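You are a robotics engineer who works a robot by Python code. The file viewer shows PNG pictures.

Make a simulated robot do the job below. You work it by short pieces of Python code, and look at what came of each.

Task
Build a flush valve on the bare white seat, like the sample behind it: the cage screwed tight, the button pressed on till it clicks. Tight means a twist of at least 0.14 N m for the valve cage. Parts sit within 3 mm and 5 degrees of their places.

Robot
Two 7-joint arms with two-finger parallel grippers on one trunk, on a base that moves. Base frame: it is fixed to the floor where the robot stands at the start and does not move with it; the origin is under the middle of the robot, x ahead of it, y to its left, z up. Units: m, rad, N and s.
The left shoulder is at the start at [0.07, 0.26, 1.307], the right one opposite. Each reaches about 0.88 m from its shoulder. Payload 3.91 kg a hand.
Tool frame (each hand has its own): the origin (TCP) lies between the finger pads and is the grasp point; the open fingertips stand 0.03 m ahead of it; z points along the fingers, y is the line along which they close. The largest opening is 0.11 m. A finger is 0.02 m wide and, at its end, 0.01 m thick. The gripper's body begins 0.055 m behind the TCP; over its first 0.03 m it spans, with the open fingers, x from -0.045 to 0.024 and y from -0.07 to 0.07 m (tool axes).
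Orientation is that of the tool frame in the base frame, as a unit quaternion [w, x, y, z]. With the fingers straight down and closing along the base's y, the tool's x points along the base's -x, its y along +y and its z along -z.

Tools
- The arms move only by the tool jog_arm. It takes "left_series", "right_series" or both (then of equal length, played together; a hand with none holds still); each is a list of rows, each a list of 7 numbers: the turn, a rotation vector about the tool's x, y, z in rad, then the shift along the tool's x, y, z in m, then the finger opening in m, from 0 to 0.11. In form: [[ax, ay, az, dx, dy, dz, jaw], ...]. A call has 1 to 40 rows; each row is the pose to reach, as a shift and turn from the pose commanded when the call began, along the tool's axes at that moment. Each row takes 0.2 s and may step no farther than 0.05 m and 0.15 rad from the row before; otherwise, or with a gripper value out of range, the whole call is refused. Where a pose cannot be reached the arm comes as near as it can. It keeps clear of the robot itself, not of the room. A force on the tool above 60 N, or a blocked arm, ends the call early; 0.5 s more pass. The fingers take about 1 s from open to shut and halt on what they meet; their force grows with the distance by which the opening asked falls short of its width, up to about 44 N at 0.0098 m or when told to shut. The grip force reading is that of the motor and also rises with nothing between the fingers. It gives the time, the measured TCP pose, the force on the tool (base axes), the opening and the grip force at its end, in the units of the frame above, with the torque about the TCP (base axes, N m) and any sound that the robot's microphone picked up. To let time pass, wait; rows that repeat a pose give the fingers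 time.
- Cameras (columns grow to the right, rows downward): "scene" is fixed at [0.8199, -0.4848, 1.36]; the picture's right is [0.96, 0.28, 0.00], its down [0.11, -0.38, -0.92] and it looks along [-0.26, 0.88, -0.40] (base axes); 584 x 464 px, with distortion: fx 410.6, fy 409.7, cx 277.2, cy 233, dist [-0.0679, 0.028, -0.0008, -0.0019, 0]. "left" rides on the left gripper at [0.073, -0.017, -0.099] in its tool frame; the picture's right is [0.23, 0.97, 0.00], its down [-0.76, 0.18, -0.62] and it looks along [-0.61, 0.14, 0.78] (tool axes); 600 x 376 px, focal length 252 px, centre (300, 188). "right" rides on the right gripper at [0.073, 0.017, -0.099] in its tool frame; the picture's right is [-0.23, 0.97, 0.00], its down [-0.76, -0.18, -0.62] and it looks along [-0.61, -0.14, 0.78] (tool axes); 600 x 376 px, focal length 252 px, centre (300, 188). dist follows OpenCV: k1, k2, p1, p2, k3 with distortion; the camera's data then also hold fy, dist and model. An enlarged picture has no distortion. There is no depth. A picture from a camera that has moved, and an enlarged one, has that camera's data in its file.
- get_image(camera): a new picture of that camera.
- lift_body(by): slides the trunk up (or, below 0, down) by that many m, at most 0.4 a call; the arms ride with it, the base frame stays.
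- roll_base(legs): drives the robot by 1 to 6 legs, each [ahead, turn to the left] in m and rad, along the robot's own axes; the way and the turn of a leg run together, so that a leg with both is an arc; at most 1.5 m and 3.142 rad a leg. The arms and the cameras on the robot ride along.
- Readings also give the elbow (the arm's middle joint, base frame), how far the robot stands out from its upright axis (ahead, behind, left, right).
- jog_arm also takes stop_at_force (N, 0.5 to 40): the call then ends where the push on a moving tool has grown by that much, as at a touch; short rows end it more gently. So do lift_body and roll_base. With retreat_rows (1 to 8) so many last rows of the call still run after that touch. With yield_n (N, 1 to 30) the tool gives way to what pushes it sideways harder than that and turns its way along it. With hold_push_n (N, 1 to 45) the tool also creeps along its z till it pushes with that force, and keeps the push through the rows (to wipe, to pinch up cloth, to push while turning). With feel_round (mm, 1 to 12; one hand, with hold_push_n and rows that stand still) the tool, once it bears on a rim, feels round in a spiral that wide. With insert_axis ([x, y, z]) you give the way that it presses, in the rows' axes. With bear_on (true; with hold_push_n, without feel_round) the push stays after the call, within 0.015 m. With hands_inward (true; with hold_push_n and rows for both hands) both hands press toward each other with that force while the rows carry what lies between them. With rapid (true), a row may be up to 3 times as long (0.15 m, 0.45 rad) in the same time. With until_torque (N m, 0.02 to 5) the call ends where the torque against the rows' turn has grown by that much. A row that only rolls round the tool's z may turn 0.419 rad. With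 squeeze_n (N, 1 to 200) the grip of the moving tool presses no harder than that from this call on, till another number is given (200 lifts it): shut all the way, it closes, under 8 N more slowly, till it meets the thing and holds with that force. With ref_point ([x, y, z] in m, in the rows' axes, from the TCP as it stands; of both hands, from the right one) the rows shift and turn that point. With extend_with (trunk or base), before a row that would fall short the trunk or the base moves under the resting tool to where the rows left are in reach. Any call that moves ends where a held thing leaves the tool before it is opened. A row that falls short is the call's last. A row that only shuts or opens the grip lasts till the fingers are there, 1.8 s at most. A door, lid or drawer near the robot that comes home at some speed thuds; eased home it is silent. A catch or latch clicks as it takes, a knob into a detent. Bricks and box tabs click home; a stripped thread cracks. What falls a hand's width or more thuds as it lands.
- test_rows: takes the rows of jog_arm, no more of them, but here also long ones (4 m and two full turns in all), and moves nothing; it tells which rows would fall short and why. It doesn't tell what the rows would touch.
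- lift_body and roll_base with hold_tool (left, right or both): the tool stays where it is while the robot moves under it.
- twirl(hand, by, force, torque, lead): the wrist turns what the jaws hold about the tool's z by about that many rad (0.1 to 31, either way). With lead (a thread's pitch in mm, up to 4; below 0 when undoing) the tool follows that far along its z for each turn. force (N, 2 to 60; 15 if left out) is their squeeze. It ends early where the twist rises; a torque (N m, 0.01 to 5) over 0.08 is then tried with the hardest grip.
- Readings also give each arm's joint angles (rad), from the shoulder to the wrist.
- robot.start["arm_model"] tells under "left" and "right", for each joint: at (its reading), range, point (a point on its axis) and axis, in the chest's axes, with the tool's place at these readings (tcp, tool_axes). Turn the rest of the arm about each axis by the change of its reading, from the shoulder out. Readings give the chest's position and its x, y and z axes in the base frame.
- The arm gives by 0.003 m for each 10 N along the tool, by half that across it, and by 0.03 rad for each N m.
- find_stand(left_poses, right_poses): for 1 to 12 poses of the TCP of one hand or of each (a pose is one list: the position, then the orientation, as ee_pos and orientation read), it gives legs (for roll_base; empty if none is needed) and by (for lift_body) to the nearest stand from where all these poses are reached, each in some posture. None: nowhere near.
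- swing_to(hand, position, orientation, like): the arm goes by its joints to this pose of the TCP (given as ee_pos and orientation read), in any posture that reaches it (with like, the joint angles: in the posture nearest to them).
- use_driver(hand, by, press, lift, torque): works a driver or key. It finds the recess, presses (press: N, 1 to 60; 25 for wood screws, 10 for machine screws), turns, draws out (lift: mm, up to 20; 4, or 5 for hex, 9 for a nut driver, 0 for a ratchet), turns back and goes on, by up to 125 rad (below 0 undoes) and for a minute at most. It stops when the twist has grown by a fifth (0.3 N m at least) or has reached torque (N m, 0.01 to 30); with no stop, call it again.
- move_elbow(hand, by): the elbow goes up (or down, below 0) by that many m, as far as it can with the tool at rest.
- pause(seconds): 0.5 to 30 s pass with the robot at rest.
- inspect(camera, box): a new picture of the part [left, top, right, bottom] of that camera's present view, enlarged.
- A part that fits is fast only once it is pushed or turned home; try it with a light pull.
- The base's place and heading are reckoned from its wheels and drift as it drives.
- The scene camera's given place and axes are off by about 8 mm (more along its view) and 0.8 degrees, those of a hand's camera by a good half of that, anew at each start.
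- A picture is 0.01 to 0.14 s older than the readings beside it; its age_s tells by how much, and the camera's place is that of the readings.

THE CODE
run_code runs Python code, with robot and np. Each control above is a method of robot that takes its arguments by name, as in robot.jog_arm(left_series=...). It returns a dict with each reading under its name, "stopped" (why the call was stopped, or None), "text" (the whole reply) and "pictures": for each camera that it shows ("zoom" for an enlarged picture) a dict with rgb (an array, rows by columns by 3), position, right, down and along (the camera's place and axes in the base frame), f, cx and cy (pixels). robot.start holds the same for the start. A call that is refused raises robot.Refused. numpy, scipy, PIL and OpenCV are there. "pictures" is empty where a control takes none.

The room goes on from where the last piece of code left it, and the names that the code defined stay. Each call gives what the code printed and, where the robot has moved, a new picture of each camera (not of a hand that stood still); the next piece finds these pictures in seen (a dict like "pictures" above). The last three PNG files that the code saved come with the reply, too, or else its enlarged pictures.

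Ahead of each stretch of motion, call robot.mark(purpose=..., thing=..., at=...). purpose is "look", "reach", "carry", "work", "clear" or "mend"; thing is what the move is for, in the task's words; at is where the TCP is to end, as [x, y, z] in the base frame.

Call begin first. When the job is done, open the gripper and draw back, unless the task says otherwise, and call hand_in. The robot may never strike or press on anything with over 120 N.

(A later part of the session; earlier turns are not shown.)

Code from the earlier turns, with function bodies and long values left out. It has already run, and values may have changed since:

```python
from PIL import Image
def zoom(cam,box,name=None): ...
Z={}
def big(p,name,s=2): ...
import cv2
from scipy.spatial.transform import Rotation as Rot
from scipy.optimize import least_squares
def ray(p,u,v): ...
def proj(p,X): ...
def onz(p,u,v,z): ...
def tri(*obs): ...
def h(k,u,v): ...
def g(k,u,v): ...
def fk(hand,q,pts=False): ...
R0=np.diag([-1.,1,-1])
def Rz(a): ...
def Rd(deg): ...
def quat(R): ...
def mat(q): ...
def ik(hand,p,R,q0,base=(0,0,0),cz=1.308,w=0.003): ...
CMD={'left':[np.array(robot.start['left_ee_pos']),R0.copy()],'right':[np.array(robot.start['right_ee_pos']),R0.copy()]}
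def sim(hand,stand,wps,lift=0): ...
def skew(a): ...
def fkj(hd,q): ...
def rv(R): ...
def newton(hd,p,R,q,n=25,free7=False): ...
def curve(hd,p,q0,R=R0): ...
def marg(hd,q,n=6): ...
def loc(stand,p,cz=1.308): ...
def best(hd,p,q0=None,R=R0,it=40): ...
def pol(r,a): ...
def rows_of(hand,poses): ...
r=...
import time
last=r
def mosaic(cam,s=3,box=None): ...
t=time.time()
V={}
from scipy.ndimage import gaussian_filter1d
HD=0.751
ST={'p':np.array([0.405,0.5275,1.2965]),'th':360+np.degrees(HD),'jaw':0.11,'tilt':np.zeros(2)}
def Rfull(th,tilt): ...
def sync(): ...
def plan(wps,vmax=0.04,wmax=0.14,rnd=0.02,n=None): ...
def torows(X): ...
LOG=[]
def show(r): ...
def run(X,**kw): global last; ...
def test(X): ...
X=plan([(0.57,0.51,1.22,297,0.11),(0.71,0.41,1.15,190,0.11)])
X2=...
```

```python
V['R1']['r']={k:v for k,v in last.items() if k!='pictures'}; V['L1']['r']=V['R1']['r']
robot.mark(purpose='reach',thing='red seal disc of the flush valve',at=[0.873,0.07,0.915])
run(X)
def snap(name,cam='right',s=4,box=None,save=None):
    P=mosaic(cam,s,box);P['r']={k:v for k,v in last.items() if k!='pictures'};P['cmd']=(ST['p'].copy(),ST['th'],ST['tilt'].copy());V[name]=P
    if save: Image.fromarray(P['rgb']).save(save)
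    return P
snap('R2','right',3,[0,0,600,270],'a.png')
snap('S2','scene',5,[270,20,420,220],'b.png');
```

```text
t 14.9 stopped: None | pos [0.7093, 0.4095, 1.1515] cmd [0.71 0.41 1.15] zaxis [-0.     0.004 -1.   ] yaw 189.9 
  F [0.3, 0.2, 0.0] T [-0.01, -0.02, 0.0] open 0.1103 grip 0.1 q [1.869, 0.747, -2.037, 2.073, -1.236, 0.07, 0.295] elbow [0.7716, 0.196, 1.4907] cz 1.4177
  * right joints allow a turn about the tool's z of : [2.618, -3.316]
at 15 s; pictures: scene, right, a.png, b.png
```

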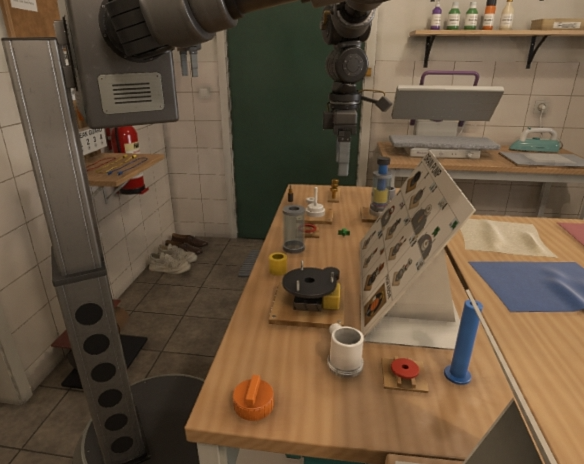

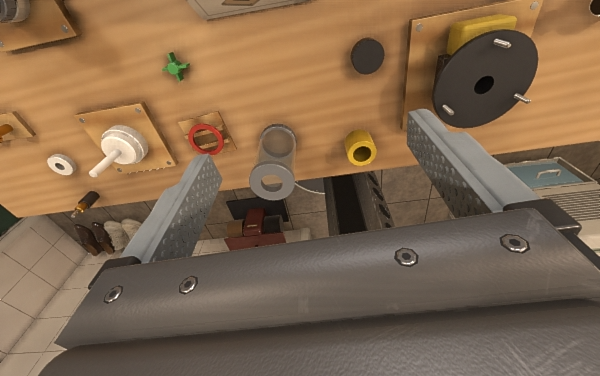

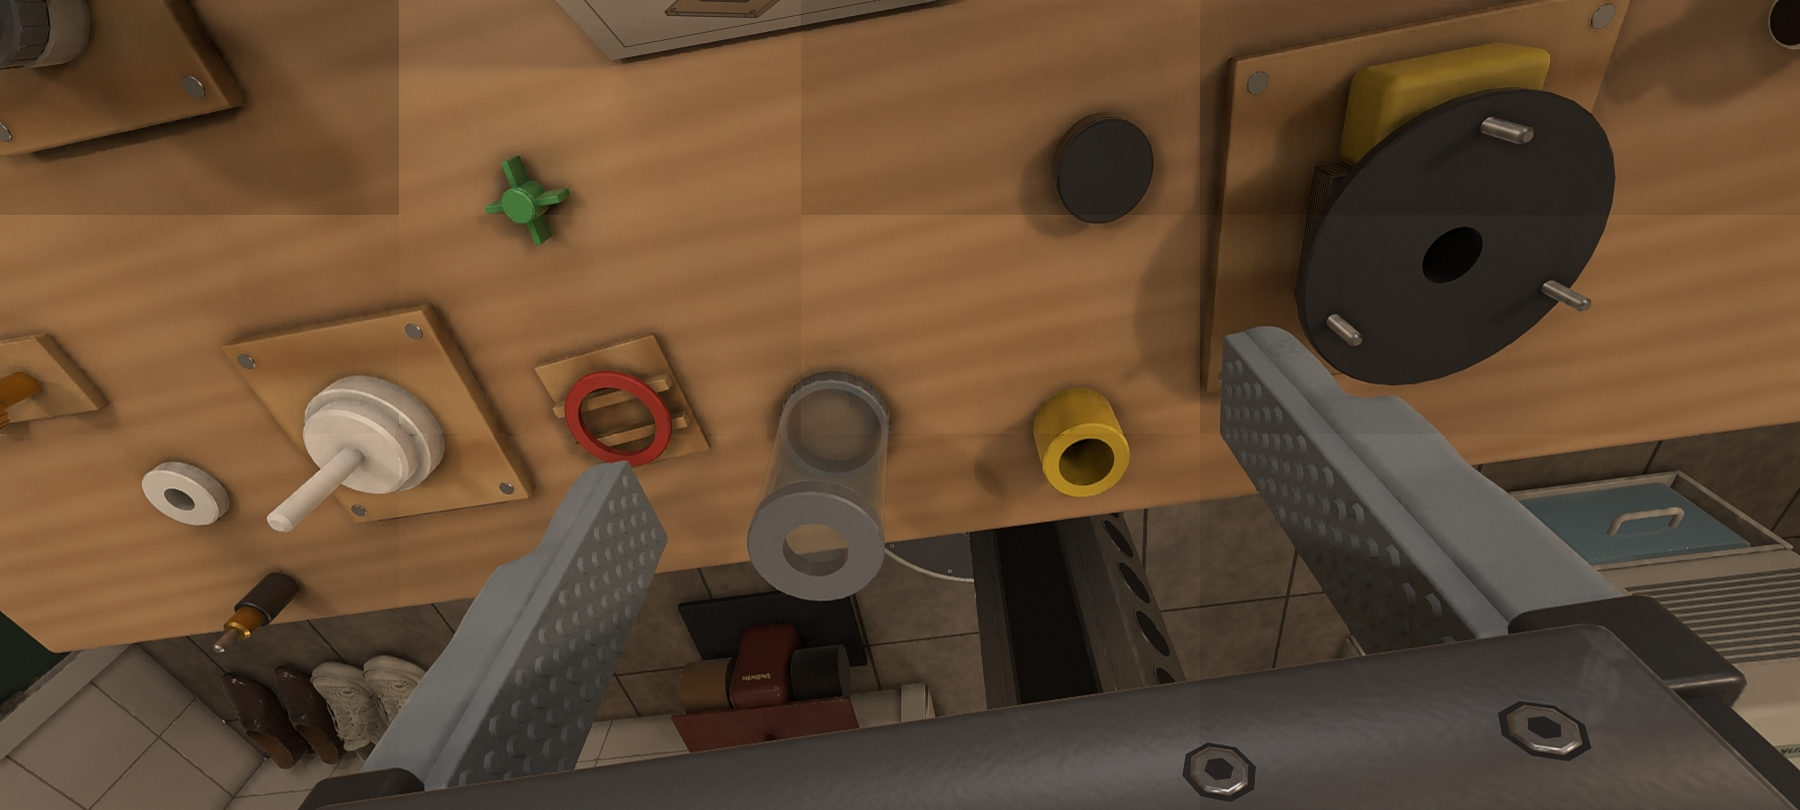

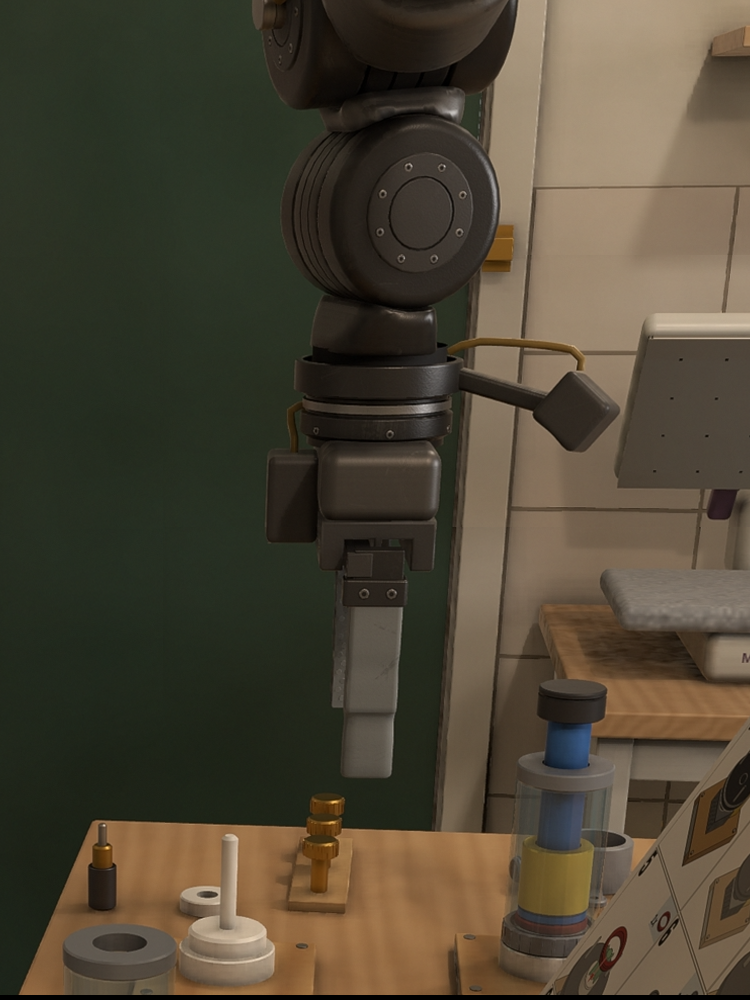

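```python
def camR(p): 
    R=np.stack([p['right'],p['down'],p['along']],1);U,_,Vt=np.linalg.svd(R);return U@Vt
for k in ('R1','R2'):
    p=V[k];Rt=mat(p['r']['right_orientation']);print(Rt.T@(p['position']-p['r']['right_ee_pos']),(Rt.T@camR(p)).T.ravel())
p=robot.start['pictures']['right'];print(R0.T@(p['position']-robot.start['right_ee_pos']),(R0.T@camR(p)).T.ravel())
p=robot.start['pictures']['left'];print(R0.T@(p['position']-robot.start['left_ee_pos']),(R0.T@camR(p)).T.ravel())
print(seen['right']['position'],V['R2']['position'],last['pictures'].keys())
for k in ('R1','R2'):
    r=V[k]['r'];Tq,Rq=fk('right',np.array(r['right_joint angles']));B=np.array(r['chest axes']).T
    print(B@Tq+r['chest position'],r['right_ee_pos'],(B@Rq)[:,2],mat(r['right_orientation'])[:,2],r['right_orientation'],r['chest position'],r['robot x, y, heading'])
snap('F2a','right',6,[150,140,250,265],'a.png');snap('F2b','right',6,[395,100,495,225],'b.png');
```

```text
[ 0.0739  0.0167 -0.1005] [-0.2263  0.974  -0.0001 -0.7617 -0.1771 -0.6233 -0.6071 -0.141   0.782 ]
[ 0.0743  0.0176 -0.0982] [-0.2268  0.9739 -0.0038 -0.7598 -0.1794 -0.625  -0.6094 -0.1389  0.7806]
[ 0.0709  0.0167 -0.0988] [-0.2271  0.9739 -0.0017 -0.7605 -0.1785 -0.6243 -0.6083 -0.1405  0.7812]
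[ 0.0741 -0.0155 -0.0983] [ 0.2281  0.9736  0.0004 -0.7611  0.1786 -0.6235 -0.6071  0.1419  0.7818]
[0.7856 0.4045 1.2497] [0.7856 0.4045 1.2497] dict_keys([])
[0.4038 0.5277 1.2953] [0.4056, 0.5281, 1.2954] [ 0.0003 -0.0005 -1.    ] [ 0.0007 -0.0019 -1.    ] [0.0, -0.367, 0.93, -0.001] [0.1716, 0.3135, 1.4157] [0.1754, 0.3167, 0.751]
[0.7088 0.4089 1.1511] [0.7093, 0.4095, 1.1515] [-0.0034  0.0025 -1.    ] [-0.0003  0.004  -1.    ] [-0.002, 0.996, 0.086, 0.0] [0.171, 0.3131, 1.4177] [0.1754, 0.3167, 0.751]
at 15 s; pictures: a.png, b.png
```

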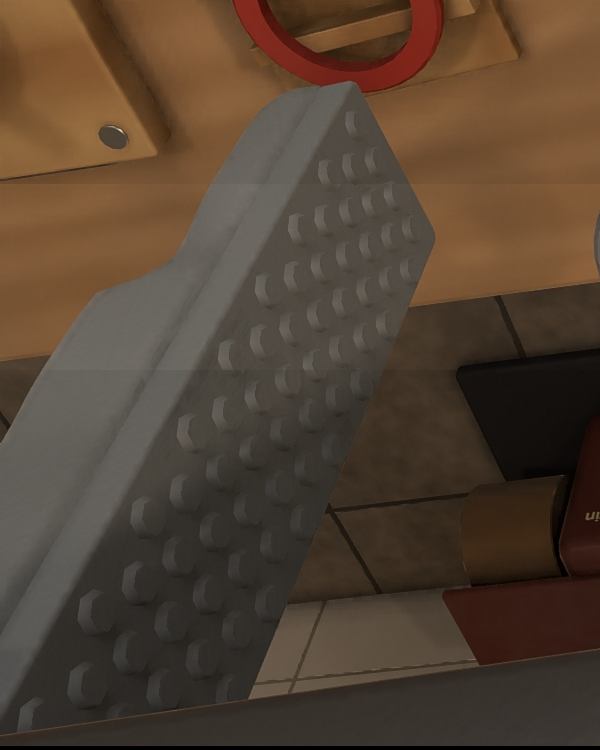

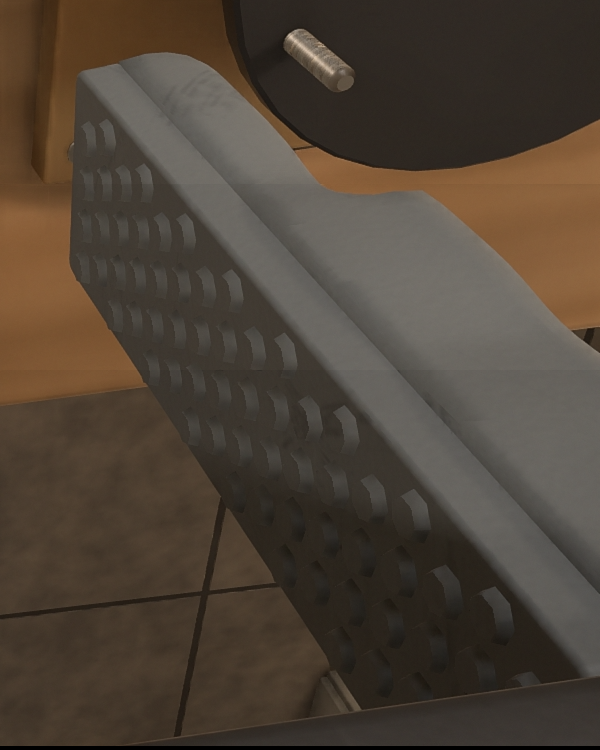

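```python
def ortho(R): U,_,Vt=np.linalg.svd(R);return U@Vt
NOM={'right':(np.array([0.073,0.017,-0.099]),ortho(np.array([[-0.227,0.974,0],[-0.761,-0.178,-0.624],[-0.608,-0.1415,0.7815]]).T)),
     'left':(np.array([0.073,-0.017,-0.099]),ortho(np.array([[0.227,0.974,0],[-0.761,0.178,-0.624],[-0.608,0.1415,0.7815]]).T))}
def ex(v): return cv2.Rodrigues(np.array(v,float))[0]
def toolprior(p,hd='right'):
    r=p['r'];R1=mat(r[hd+'_orientation']);p1=np.array(r[hd+'_ee_pos'])
    R2=camR(p)@NOM[hd][1].T;p2=p['position']-R2@NOM[hd][0]
    return (p1+p2)/2,ortho(0.35*R1+0.65*R2)
def nrm(p,u,v): return np.array([(u-p['cx'])/p['f'],(v-p['cy'])/p['f']])
OBS=[]  # (view, point, normalized xy, sigma in rad)
def add(view,pic,d,s=1.0,half=False):
    for k,(u,v) in d.items():
        if half:u,v=(u+.5)/2-.5,(v+.5)/2-.5
        OBS.append((view,k,nrm(pic,u,v),s/pic['f']))
add('R1',V['R1'],dict(ps_a=(161,60),ps_b=(481,185),ps_c=(484,420),hole=(265,292),p1=(104,227),p2=(331,306),p3=(244,401),float=(628,222),button=(604,430),cage=(855,445),imp=(1036,624),ring=(1092,481),vs_a=(1250.5,484.5),vs_b=(1395,542),vs_c=(1186,609),vs_d=(1321,657.5),pin=(1297.5,666.5),ss_a=(1164,742),ss_b=(1286.5,782.5),washer=(1516,624),rotor=(1610,575)))
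add('R2',V['R2'],dict(ps_c=(1257,82),ps_d=(1603,16),hole=(1452,254),p3=(1525,133),p1=(1586,303),p2=(1357,339),float=(1086,461),button=(1104,170),cage=(815,550),imp=(517,206),ring=(616,419),vs_a=(506,488),vs_b=(358,510),vs_c=(413,331),vs_d=(246,360),pin=(277,524),ss_a=(193,86),washer=(178,498),rotor=(218,649)))
add('S',Z['seat'],dict(vs_a=(287,581),vs_c=(644,597),vs_d=(655,472),pin=(485,210),ss_a=(1066,573),ss_b=(1051,451),washer=(432,350),rotor=(183,183),imp=(820,708),ring=(382,692),cage=(224,463)),1,True)
add('S',Z['mid'],dict(ps_a=(296,794),ps_d=(898,842),ps_c=(908,525),hole=(622,460),p1=(517,461),p2=(555,281),p3=(833,385),float=(333,243),button=(822,380)),1,True)
add('L',V['L1'],dict(vs_a=(135,117),vs_b=(450,342),vs_c=(48,311),vs_d=(348,506),pin=(13,425),ss_a=(59,563),ss_b=(329,721),rotor=(712,511)))
# tool-fixed points seen by a fixed camera: (cam, tool view, point in tool, xy, sigma)
TOBS=[('S','R2',(0,0.065,0.03),nrm(V['S2'],366,777),2/V['S2']['f']),
      ('S','R1',(0,-0.065,0.03),nrm(*h('g3',780,853)),2/Z['g3']['f']),('S','R1',(0,0.0555,0.03),nrm(*h('g3',592,815)),2/Z['g3']['f'])]
FING=[((1,-1),nrm(V['F2a'],356,81)),((-1,-1),nrm(V['F2a'],436,243)),((1,1),nrm(V['F2b'],78,72)),((-1,1),nrm(V['F2b'],71,268))]
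FIX={'S':Z['seat'],'L':V['L1']}
CAL={}
def ba(verbose=True):
    views=sorted({o[0] for o in OBS if o[0] not in FIX}|{o[1] for o in TOBS})
    cnt={}
    for o in OBS: cnt.setdefault(o[1],set()).add(o[0])
    names=sorted(k for k in cnt if len(cnt[k])>1);obs=[o for o in OBS if o[1] in names]
    pri={v:toolprior(V[v]) for v in views}
    X0=[]
    for n in names:
        ob=[]
        for o in obs:
            if o[1]==n:
                p=dict(FIX.get(o[0]) or V[o[0]]);p.update(f=1,cx=0,cy=0);ob.append((p,*o[2]))
        X0.append(tri(*ob)[0])
    nv=len(views);fixR={k:camR(FIX[k]) for k in FIX}
    def unpack(x):
        he=(NOM['right'][0]+x[:3],ex(x[3:6])@NOM['right'][1]);cams={};tools={}
        for i,k in enumerate(('S','L')):
            y=x[6+6*i:12+6*i];cams[k]=(FIX[k]['position']+y[:3],ex(y[3:])@fixR[k])
        for i,v in enumerate(views):
            y=x[21+6*i:27+6*i];t=(pri[v][0]+y[:3],ex(y[3:])@pri[v][1]);tools[v]=t
            cams[v]=(t[0]+t[1]@he[0],t[1]@he[1])
        return he,cams,tools,dict(zip(names,x[21+6*nv:].reshape(-1,3)))
    def pj(c,X): d=c[1].T@(X-c[0]);return d[:2]/d[2]
    def f(x):
        he,cams,tools,P=unpack(x)
        r=[(pj(cams[o[0]],P[o[1]])-o[2])/o[3] for o in obs]
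        r+=[(pj(cams[c],tools[v][0]+tools[v][1]@np.array(X))-xy)/s for c,v,X,xy,s in TOBS]
        r+=[(pj(he,np.array([a*(0.01+x[18]),b*(0.0555+x[19]),0.03+x[20]]))-xy)/0.002 for (a,b),xy in FING]
        r+=[x[:3]/0.004,x[3:6]/0.008,x[6:9]/0.015,x[9:12]/0.03,x[12:15]/0.004,x[15:18]/0.008,x[18:21]/0.0005]
        y=x[21:21+6*nv].reshape(-1,6);r+=[(y[:,:3]/0.0006).ravel(),(y[:,3:]/0.0012).ravel()]
        zs=np.array([P[n][2] for n in names if n[:3] in('vs_','ss_','ps_')]);r.append((zs-zs.mean())/0.0003)
        return np.concatenate(r)
    s=least_squares(f,np.r_[np.zeros(21+6*nv),np.ravel(X0)],loss='soft_l1',f_scale=2,x_scale=0.001)
    he,cams,tools,P=unpack(s.x);CAL.update(he=he,cams=cams,tools=tools,P=P)
    if verbose:
        sd=np.sqrt(np.diag(np.linalg.inv(s.jac.T@s.jac)))
        print('he',s.x[:6],'sd',sd[:6]);print('S',s.x[6:12],'L',s.x[12:18],'fing',s.x[18:21])
        for i,v in enumerate(views):print(v,s.x[21+6*i:27+6*i])
        res=s.fun[:2*len(obs)].reshape(-1,2);print('rms',res.std(),[(o[0],o[1],e.round(1)) for o,e in zip(obs,res) if np.abs(e).max()>2.2])
        print('tool obs',s.fun[2*len(obs):2*len(obs)+2*len(TOBS)+8].round(1))
ba()
for k,v in CAL['P'].items():print(k,v)
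```

```text
he [-0.0013 -0.0035  0.0024  0.007  -0.0019 -0.0028] sd [0.0005 0.0003 0.0008 0.0012 0.0015 0.0021]
S [-0.007  -0.0176  0.0002 -0.0056  0.0104 -0.02  ] L [ 0.0059  0.0036 -0.0057  0.0034  0.0026  0.0046] fing [-0.0002  0.0002 -0.0005]
R1 [-0.0001  0.0002 -0.0001  0.      0.     -0.0001]
R2 [-0.     -0.0003  0.0002  0.0004  0.0002  0.0007]
rms 0.49620690976452364 []
tool obs [-0.8 -0.4  1.  -0.5  0.4 -0.3 -0.7 -0.3  0.4 -1.5  0.1  0.1 -0.2  0.5]
button [0.7084 0.3288 0.8967]
cage [0.589  0.456  0.9951]
float [0.581  0.3277 0.92  ]
hole [0.6817 0.201  0.9424]
imp [0.7076 0.5803 0.8981]
p1 [0.668  0.1585 0.9642]
p2 [0.6581 0.2393 0.9639]
p3 [0.7265 0.2068 0.9639]
pin [0.6029 0.6946 0.9801]
ps_a [0.6269 0.1312 0.893 ]
ps_c [0.7369 0.2711 0.8931]
ps_d [0.7513 0.1458 0.893 ]
ring [0.6036 0.5672 0.8971]
rotor [0.4912 0.8225 0.9412]
ss_a [0.7574 0.697  0.8929]
ss_b [0.7467 0.7879 0.8931]
vs_a [0.5627 0.6437 0.893 ]
vs_b [0.5518 0.735  0.8931]
vs_c [0.6539 0.6545 0.893 ]
vs_d [0.6432 0.7456 0.893 ]
washer [0.5634 0.8365 0.891 ]
at 15 s; pictures: none, as the robot has not moved
```

```python
def cal(pic,view):
    c=CAL['cams'][view] if isinstance(view,str) else view
    p=dict(pic);p.update(position=c[0],right=c[1][:,0],down=c[1][:,1],along=c[1][:,2]);return p
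def hc(k,u,v,view='S'): return (cal(Z[k],view),(u+.5)/2-.5,(v+.5)/2-.5)
from scipy.ndimage import map_coordinates, gaussian_filter
def circ(c,r,a): return np.array(c)+r*np.stack([np.cos(a),np.sin(a),0*a],1)
def arc(p,c,kind,n=48):
    d=p['position']-np.array(c);a0=np.arctan2(d[1],d[0])
    lo,hi={'all':(-180,175),'near':(-70,70),'far':(105,255)}.get(kind,kind) if isinstance(kind,str) else kind
    return a0+np.radians(np.linspace(lo,hi,n))
def edges(p,c,r,kind,w,n=48):
    if '_g' not in p: p['_g']=gaussian_filter(p['rgb'].astype(np.float32),(0.8,0.8,0))
    a=arc(p,c,kind,n);uv=proj(p,circ(c,r,a));t=proj(p,circ(c,r,a+1e-3))-uv;t/=np.linalg.norm(t,axis=1)[:,None];nn=np.stack([t[:,1],-t[:,0]],1)
    s=np.arange(-w-1,w+1.01,0.25);pts=uv[:,None]+s[None,:,None]*nn[:,None]
    I=np.stack([map_coordinates(p['_g'][...,k],[pts[...,1],pts[...,0]],order=1,mode='nearest') for k in range(3)],-1)
    G=np.linalg.norm(I[:,8:]-I[:,:-8],axis=-1);G=gaussian_filter1d(G,1.5,axis=1);i=G.argmax(1);ss=s[4:-4][i]
    H,W=p['rgb'].shape[:2]
    ok=(i>0)&(i<G.shape[1]-1)&(G.max(1)>3)&(uv[:,0]>2)&(uv[:,0]<W-3)&(uv[:,1]>2)&(uv[:,1]<H-6)
    return a[ok],(uv+ss[:,None]*nn)[ok],nn[ok]
def fitc(par,free,items,ws=(6,3,2),prior={}):
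    """items: (pic, function(par)->(centre,r), arc)"""
    par=dict(par)
    for w in ws:
        E=[edges(p,*fn(par),kind,w) for p,fn,kind in items]
        def f(x):
            q=dict(par);q.update(zip(free,x))
            return np.concatenate([((proj(p,circ(*fn(q),a))-uv)*nn).sum(1) for (p,fn,_),(a,uv,nn) in zip(items,E) if len(a)]+[[(q[k]-m)/s] for k,(m,s) in prior.items()])
        s=least_squares(f,[par[k] for k in free],loss='cauchy',f_scale=0.3*w,x_scale=0.001);par.update(zip(free,map(float,s.x)))
    par['_mad']=float(np.median(np.abs(s.fun)));return par
def overlay(par,items,name,size=560,pad=25):
    ims=[];pics=[]
    for p,_,_ in items:
        if not any(p is x for x in pics):pics.append(p)
    for p in pics:
        U=[proj(p,circ(*fn(par),arc(p,fn(par)[0],kind,40))) for q,fn,kind in items if q is p];A=np.vstack(U)
        c=(A.min(0)+A.max(0))/2;half=(A.max(0)-A.min(0)).max()/2+pad;k=size/2/half
        M=np.array([[k,0,size/2-k*c[0]],[0,k,size/2-k*c[1]]]);im=cv2.warpAffine(p['rgb'],M,(size,size),flags=cv2.INTER_CUBIC)
        for u in A: cv2.circle(im,tuple(int(round(x*16)) for x in M@[*u,1]),16,(0,255,0),-1,cv2.LINE_AA,4)
        ims.append(im)
    Image.fromarray(np.hstack(ims)).save(name)
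def pp(par): print({k:round(v,4) for k,v in par.items()})
def Cc(z,r): return lambda q:((q['x'],q['y'],eval(z,{},q)),eval(r,{},q))
R1=cal(V['R1'],'R1');R2=cal(V['R2'],'R2');L1=cal(V['L1'],'L');Sm=cal(Z['mid'],'S');Ss=cal(Z['seat'],'S');Sn=cal(Z['near'],'S');Sa=cal(Z['sample'],'S')
it=[]
for p in (R1,R2,Sm): it+=[(p,Cc('z','ri'),'all'),(p,Cc('z','r'),'far'),(p,Cc('z0','r'),'near')]
FL=fitc(dict(x=0.581,y=0.3277,z=0.92,z0=0.88,r=0.022,ri=0.014),['x','y','z','z0','r','ri'],it);pp(FL);overlay(FL,it,'a.png')
it=[]
for p in (L1,R2,Ss): it+=[(p,Cc('z0','r0'),'near'),(p,Cc('z1','r0'),'near'),(p,Cc('z2','r1'),'near'),(p,Cc('z3','rp'),'near'),(p,Cc('z4','rp'),'far')]
SE=fitc(dict(x=0.6029,y=0.6947,z0=0.892,z1=0.907,z2=0.919,z3=0.921,z4=0.978,r0=0.029,r1=0.024,rp=0.005),['x','y','z0','z1','z2','z3','z4','r0','r1','rp'],it,(3,2,2));pp(SE);overlay(SE,it,'b.png')
zt=0.88
print('disc',onz(*hc('near',330,630),zt+0.017))
print('tube base',onz(*hc('near',770,697),zt+0.005))
for z in (1.01,1.02,1.03): print('tube top',z,onz(*hc('near',895,122),z))
print('card foot',onz(*hc('s0',562,583),zt),onz(*hc('s0',800,603),zt))
for z in (1.1,1.12,1.14,1.16): print('card top',z,onz(*hc('s0',857,243),z),'card2',onz(*hc('s0',835,450),z),onz(*hc('s0',1075,920),z))
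```

```text
{'x': 0.5811, 'y': 0.3277, 'z': 0.9204, 'z0': 0.8803, 'r': 0.0209, 'ri': 0.0137, '_mad': 0.4177}
{'x': 0.6027, 'y': 0.6946, 'z0': 0.8924, 'z1': 0.9073, 'z2': 0.9183, 'z3': 0.9201, 'z4': 0.9791, 'r0': 0.0297, 'r1': 0.0242, 'rp': 0.0046, '_mad': 0.2453}
disc [0.872  0.0429 0.897 ]
tube base [0.957  0.0594 0.885 ]
tube top 1.01 [0.9608 0.0752 1.01  ]
tube top 1.02 [0.9566 0.0587 1.02  ]
tube top 1.03 [0.9523 0.0423 1.03  ]
card foot [0.8008 0.1137 0.88  ] [0.9585 0.1328 0.88  ]
card top 1.1 [0.9745 0.2492 1.1   ] card2 [ 0.92   -0.0416  1.1   ] [ 0.9456 -0.2726  1.1   ]
card top 1.12 [0.9621 0.1914 1.12  ] card2 [ 0.9117 -0.077   1.12  ] [ 0.9354 -0.2902  1.12  ]
card top 1.14 [0.9496 0.1337 1.14  ] card2 [ 0.9035 -0.1124  1.14  ] [ 0.9252 -0.3079  1.14  ]
card top 1.16 [0.9372 0.0759 1.16  ] card2 [ 0.8953 -0.1479  1.16  ] [ 0.915  -0.3256  1.16  ]
at 15 s; pictures: a.png, b.png
```

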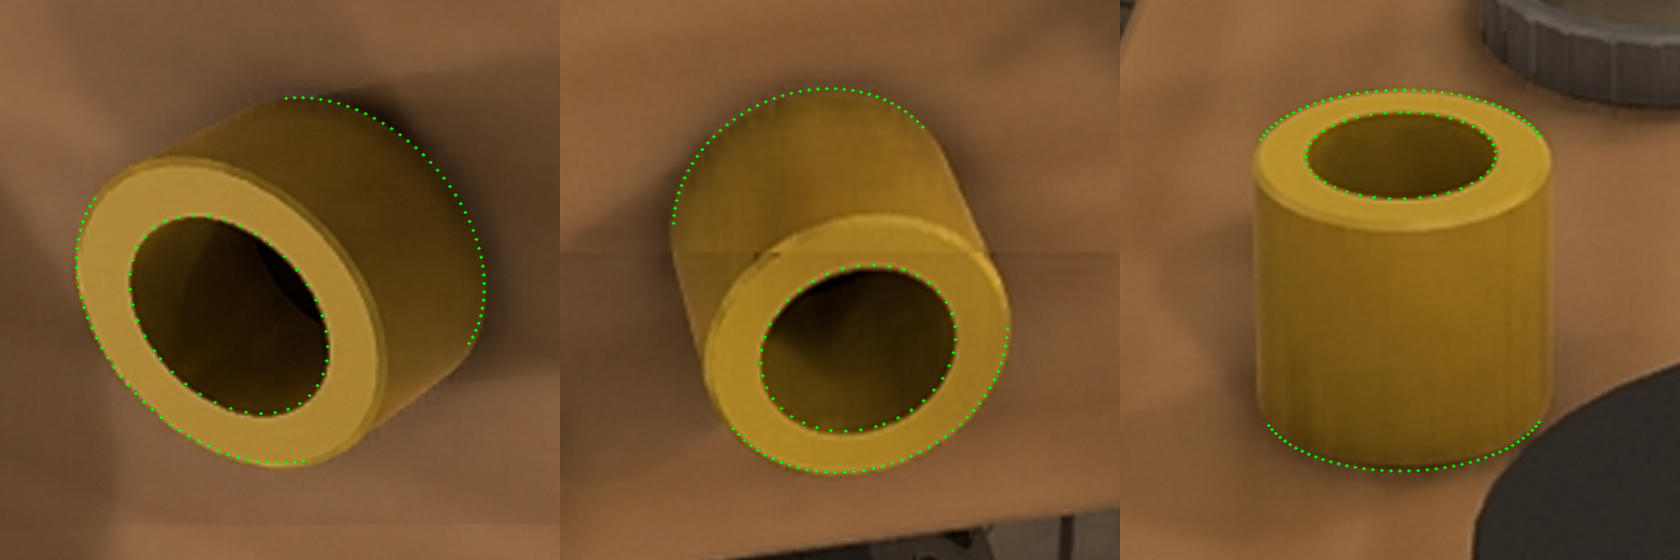

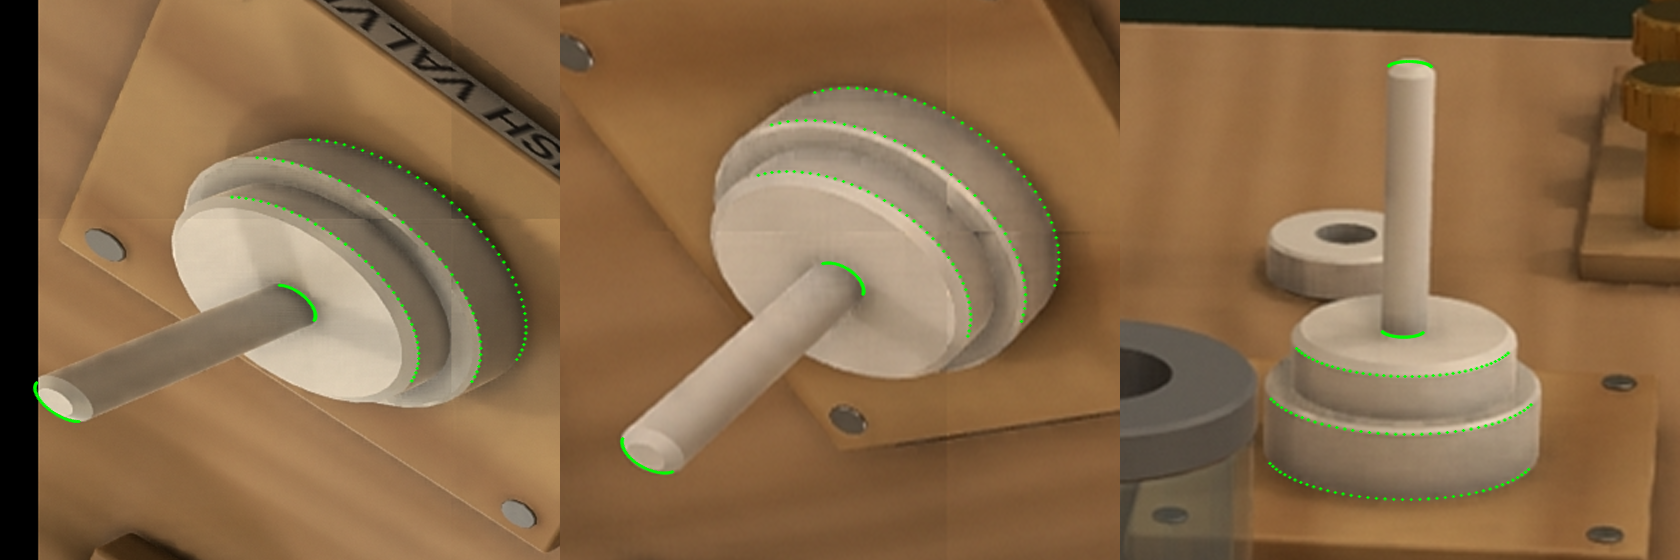

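```python
it=[(Sn,Cc('z','ri'),'all'),(Sn,Cc('z-0.0005','r'),'far'),(Sn,Cc('z0','r'),'near')]
DI=fitc(dict(x=0.872,y=0.0429,z=0.897,z0=0.893,r=0.022,ri=0.0057),['x','y','z0','r','ri'],it);pp(DI);overlay(DI,it,'a1.png')
it=[(Sn,Cc('z','ri'),(-120,0)),(Sn,Cc('z-0.001','r'),(-150,0)),(Sn,Cc('z1','r'),'near'),(Sn,Cc('z0','rf'),'near'),(Sn,Cc('z1-0.0005','rf'),(-130,-95)),(Sn,Cc('z1-0.0005','rf'),(95,130))]
TU=fitc(dict(x=0.957,y=0.0594,z=1.02,z0=0.8805,z1=0.885,r=0.013,ri=0.0057,rf=0.022),['x','y','z','z1','r','ri','rf'],it);pp(TU);overlay(TU,it,'a2.png')
print(onz(*hc('sample',565,103),1.07), onz(*hc('sample',505,740),0.893))
it=[(Sa,Cc('0.892','0.03'),(-70,0)),(Sa,Cc('zc0','0.03'),(-70,10)),(Sa,Cc('zs0','rs'),'near'),(Sa,Cc('zs1','rs'),'near'),(Sa,Cc('zf0','0.0215'),'near'),(Sa,Cc('zf1','0.0215'),'near'),(Sa,Cc('zc2','rc'),'near'),(Sa,Cc('zc3','0.0137'),'near'),(Sa,Cc('zc3-0.0005','rc'),(95,140)),(Sa,Cc('zc3-0.0005','rc'),(-140,-95)),(Sa,Cc('zb0','rb'),'near'),(Sa,Cc('zb1','rb'),'far')]
a,b=CAL['P']['ss_a'],CAL['P']['ss_b'];c=(a+b)/2+0.5*np.array([(b-a)[1],-(b-a)[0],0]);print(c)
SA=fitc(dict(x=c[0],y=c[1],zc0=0.908,zs0=0.92,zs1=0.925,rs=0.022,zf0=0.93,zf1=0.969,zc2=1.013,zc3=1.023,rc=0.029,zb0=1.053,zb1=1.069,rb=0.019),['x','y','zc0','zs0','zs1','rs','zf0','zf1','zc2','zc3','rc','zb0','zb1','rb'],it,(4,3,2),prior={'y':(c[1],0.0001)});pp(SA);overlay(SA,it,'a3.png')
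Image.fromarray(np.hstack([np.array(Image.open(f'a{i}.png')) for i in (1,2,3)])).save('a.png')
it=[]
for p in (R1,R2,Ss): it+=[(p,Cc('z','ri'),'all'),(p,Cc('z-0.0005','r'),'far'),(p,Cc('z2','r'),'near')]
for p in (R1,R2): it+=[(p,Cc('0.8803','rb'),'near'),(p,Cc('z1','rbi'),'near')]
CG=fitc(dict(x=0.589,y=0.456,z=0.995,z2=0.985,z1=0.892,r=0.029,ri=0.0137,rb=0.03,rbi=0.025),['x','y','z','z1','z2','r','ri','rb','rbi'],it,(4,3,2));pp(CG);overlay(CG,it,'b.png')
it=[(R1,Cc('z-0.0005','r'),'far'),(R1,Cc('0.8803','r'),'near'),(R2,Cc('z-0.0005','r'),'far'),(R2,Cc('0.8803','r'),'near'),(Sm,Cc('z-0.0005','r'),(100,230))]
BU=fitc(dict(x=0.7084,y=0.3288,z=0.897,r=0.019),['x','y','z','r'],it);pp(BU);overlay(BU,it,'c.png')
it=[(p,Cc('z','r'),'far') for p in (R1,Ss)]+[(p,Cc('z','ri'),'near') for p in (R1,R2,Ss)]
pp(fitc(dict(x=0.6036,y=0.5672,z=0.897,r=0.026,ri=0.02),['x','y','z','r','ri'],it))
```

```text
{'x': 0.872, 'y': 0.0427, 'z': 0.897, 'z0': 0.8954, 'r': 0.0216, 'ri': 0.0056, '_mad': 0.1993}
{'x': 0.9569, 'y': 0.0609, 'z': 1.0192, 'z0': 0.8805, 'z1': 0.8846, 'r': 0.013, 'ri': 0.0056, 'rf': 0.0211, '_mad': 0.1277}
[0.7979 0.7448 1.07  ] [0.7979 0.7542 0.893 ]
[0.7975 0.7478 0.893 ]
{'x': 0.7979, 'y': 0.7491, 'zc0': 0.9085, 'zs0': 0.92, 'zs1': 0.9288, 'rs': 0.0249, 'zf0': 0.9275, 'zf1': -1.919, 'zc2': 1.0142, 'zc3': 1.0231, 'rc': 0.029, 'zb0': 1.0516, 'zb1': 1.0705, 'rb': 0.0181, '_mad': 0.2446}
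{'x': 0.5893, 'y': 0.4561, 'z': 0.9953, 'z2': 0.9853, 'z1': 0.8939, 'r': 0.0288, 'ri': 0.0139, 'rb': 0.0286, 'rbi': 0.0249, '_mad': 0.3969}
{'x': 0.7077, 'y': 0.3285, 'z': 0.8986, 'r': 0.0198, '_mad': 0.2263}
{'x': 0.6032, 'y': 0.567, 'z': 0.8979, 'r': 0.0267, 'ri': 0.0193, '_mad': 0.242}
at 15 s; pictures: a.png, b.png, c.png
```

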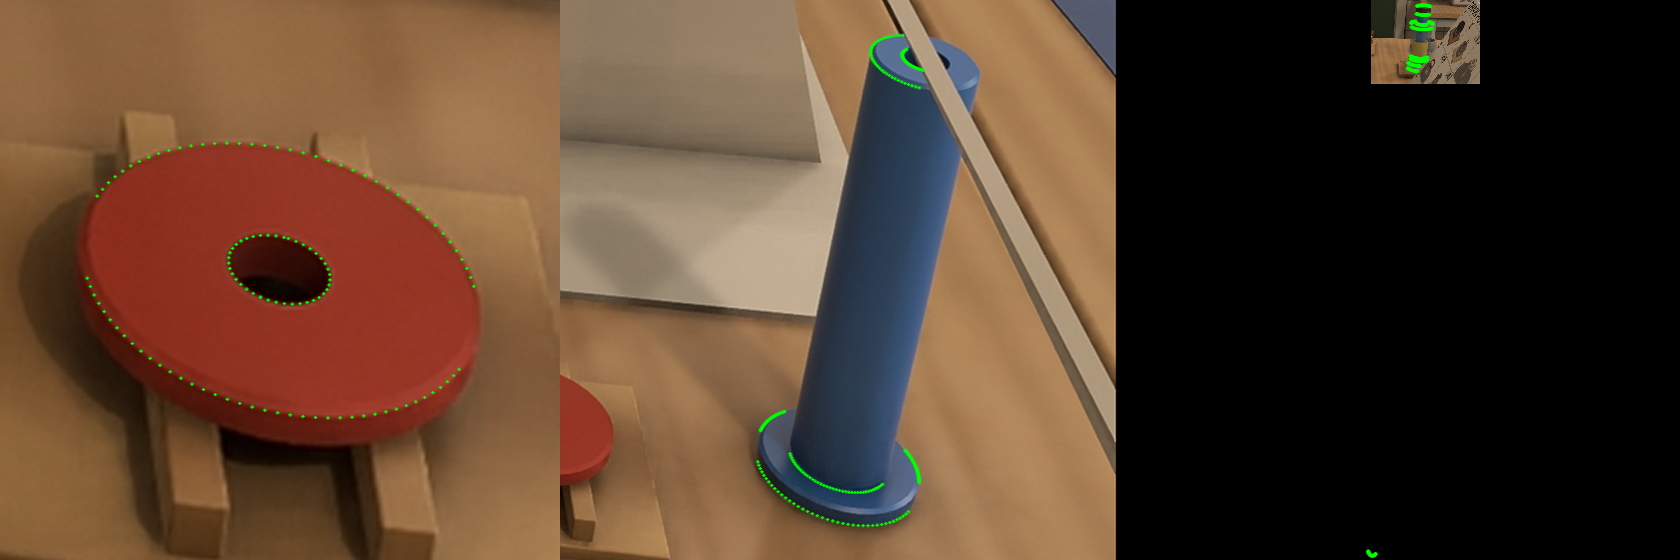

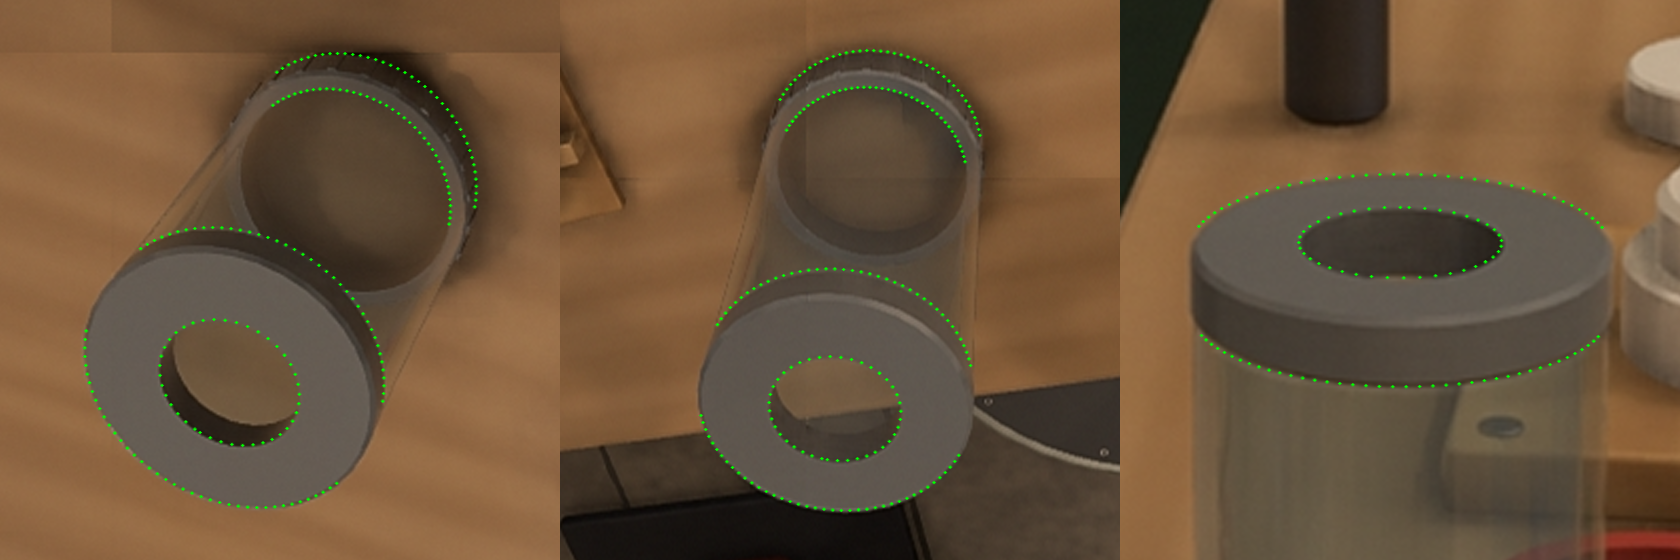

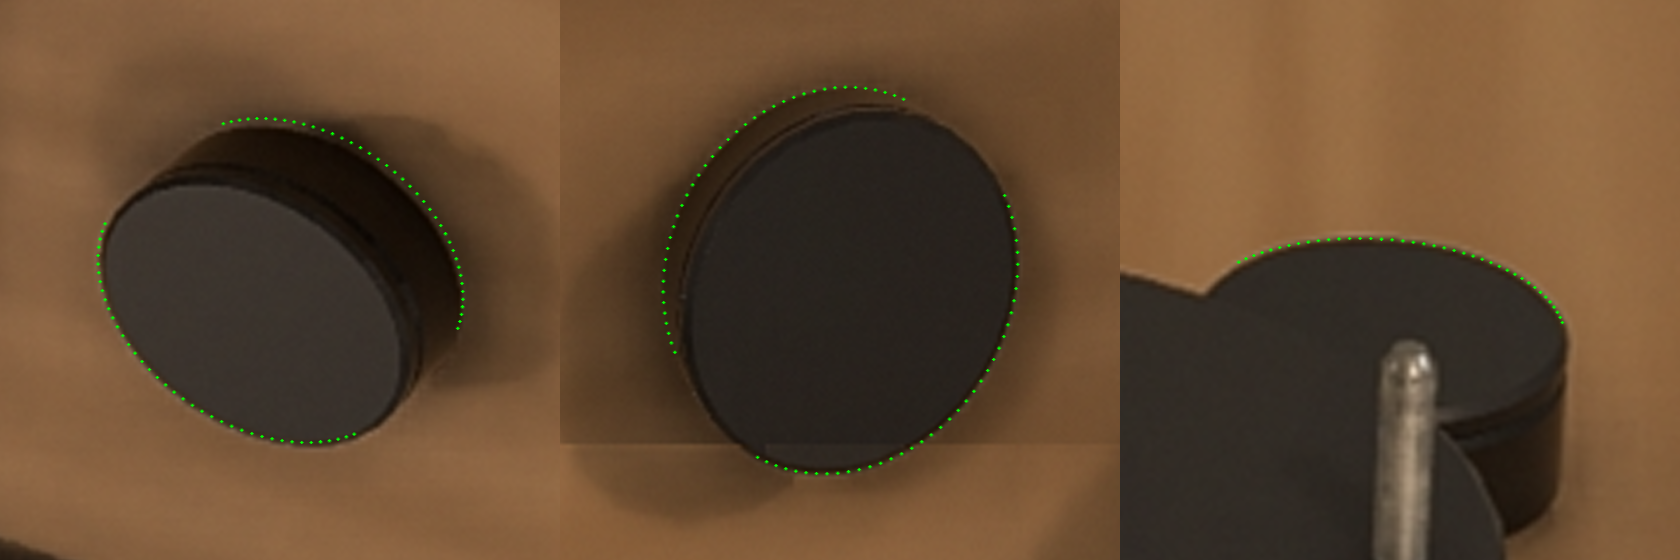

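```python
TA=np.radians(6.8);U=np.array([np.cos(TA),np.sin(TA),0]);Vv=np.array([-np.sin(TA),np.cos(TA),0])
def boxpts(lo,hi,d=0.008):
    ax=[np.linspace(a,b,max(2,int((b-a)/d)+1)) for a,b in zip(lo,hi)];return np.stack(np.meshgrid(*ax),-1).reshape(-1,3)
def handpts(jaw,held=None):
    j=jaw/2
    P=[boxpts((-0.01,j,0.0),(0.01,j+0.011,0.03)),boxpts((-0.01,-j-0.011,0.0),(0.01,-j,0.03)),boxpts((-0.012,j,-0.055),(0.012,j+0.015,0.003)),boxpts((-0.012,-j-0.015,-0.055),(0.012,-j,0.003)),
       boxpts((-0.024,-0.06,-0.11),(0.024,0.06,-0.055)),boxpts((-0.045,-0.02,-0.105),(0,0.02,-0.06)),boxpts((0.068,0,-0.135),(0.11,0.04,-0.092)),boxpts((-0.043,-0.043,-0.235),(0.043,0.043,-0.12),0.015)]
    if held is not None:
        for r_,z0,z1 in held:
            for z in np.linspace(z0,z1,6):P.append(circ((0,0,z),r_,np.linspace(0,6.28,16)))
    return np.vstack(P)
CYL={'tube':(0.957,0.0605,0.013,1.02),'flange':(0.957,0.0605,0.022,0.885),'housing':(0.777,0.045,0.04,0.945),'pump':(0.682,0.201,0.062,0.965),'pumpboard':(0.682,0.205,0.075,0.893),'cage':(0.589,0.456,0.03,0.995),'float':(0.581,0.328,0.022,0.92),'button':(0.708,0.3285,0.02,0.9),
     'sample':(0.798,0.748,0.03,1.07),'pin':(0.6027,0.6946,0.005,0.98),'seat':(0.6027,0.6946,0.03,0.92),'rotor':(0.491,0.8225,0.01,0.942),'sign':(0.80,0.63,0.06,0.95)}
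def quad(a,b,c,d): 
    s=np.linspace(0,1,50)[:,None,None];t=np.linspace(0,1,70)[None,:,None];a,b,c,d=map(np.array,(a,b,c,d))
    return ((a*(1-s)+b*s)*(1-t)+(c*(1-s)+d*s)*t).reshape(-1,3)
from scipy.spatial import cKDTree
a=np.array([0.798,0.113,0.88]);b=np.array([0.947,0.131,1.142]);a2=np.array([0.755,-0.13,0.88]);b2=np.array([0.9035,-0.112,1.14])
CARD=cKDTree(np.vstack([quad(a,b,a+0.45*Vv,b+0.45*Vv),quad(a2,b2,a2-0.4*Vv,b2-0.4*Vv)]))
def clear(X,held=None,skip=()):
    out={}
    for i,x in enumerate(X):
        P=handpts(x[4],held)@Rd(x[3]).T+x[:3];ds={'card':CARD.query(P)[0].min(),'table':P[:,2].min()-0.88}
        for k,(cx,cy,r_,zt_) in CYL.items():
            if k in skip:continue
            dr=np.hypot(P[:,0]-cx,P[:,1]-cy)-r_;dz=P[:,2]-zt_
            ds[k]=np.where((dr>0)&(dz>0),np.hypot(dr,dz),np.maximum(dr,dz)).min()
        for k,v in ds.items():
            if v<out.get(k,(0.05,0))[0]:out[k]=(round(float(v),3),i)
    print('clear',out,'of',len(X))
X=plan([(0.78,0.12,1.10,118,0.075),(0.855,0.042,1.04,96.8,0.064),(0.872,0.0427,0.985,96.8,0.064)])
clear(X);test(X)
```

```text
clear {'card': (0.034, 12), 'tube': (0.024, 16), 'housing': (0.015, 16)} of 17
17 every row is in reach
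at 15 s; pictures: scene
```

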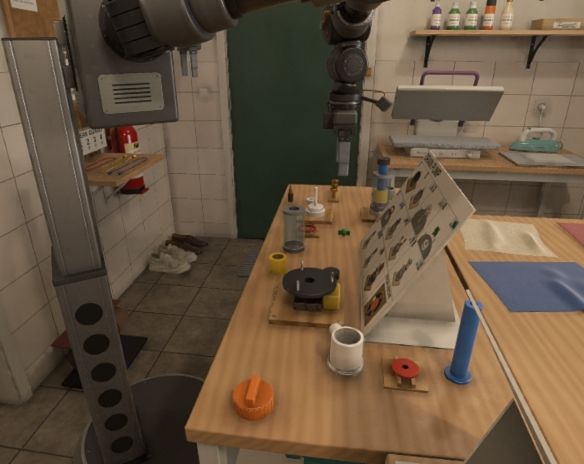

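```python
X=plan([(0.78,0.12,1.10,118,0.075),(0.858,0.042,1.05,96.8,0.062),(0.872,0.0427,0.99,96.8,0.062)])
run(X)
snap('R3','right',3,[0,0,600,270],'a.png')
snap('S3','scene',4,[320,170,520,410],'b.png');
```

```text
t 18.7 stopped: None | pos [0.8707, 0.0411, 0.9905] cmd [0.872  0.0427 0.99  ] zaxis [ 0.    -0.003 -1.   ] yaw 96.8 
  F [0.5, 0.2, 0.7] T [-0.03, 0.05, 0.01] open 0.0632 grip 0.0 q [1.567, 1.443, -2.232, 1.442, -0.911, 0.079, 0.661] elbow [0.705, -0.0552, 1.3971] cz 1.4155
  * right joints allow a turn about the tool's z of : [2.269, -3.665]
at 19 s; pictures: scene, right, a.png, b.png
```

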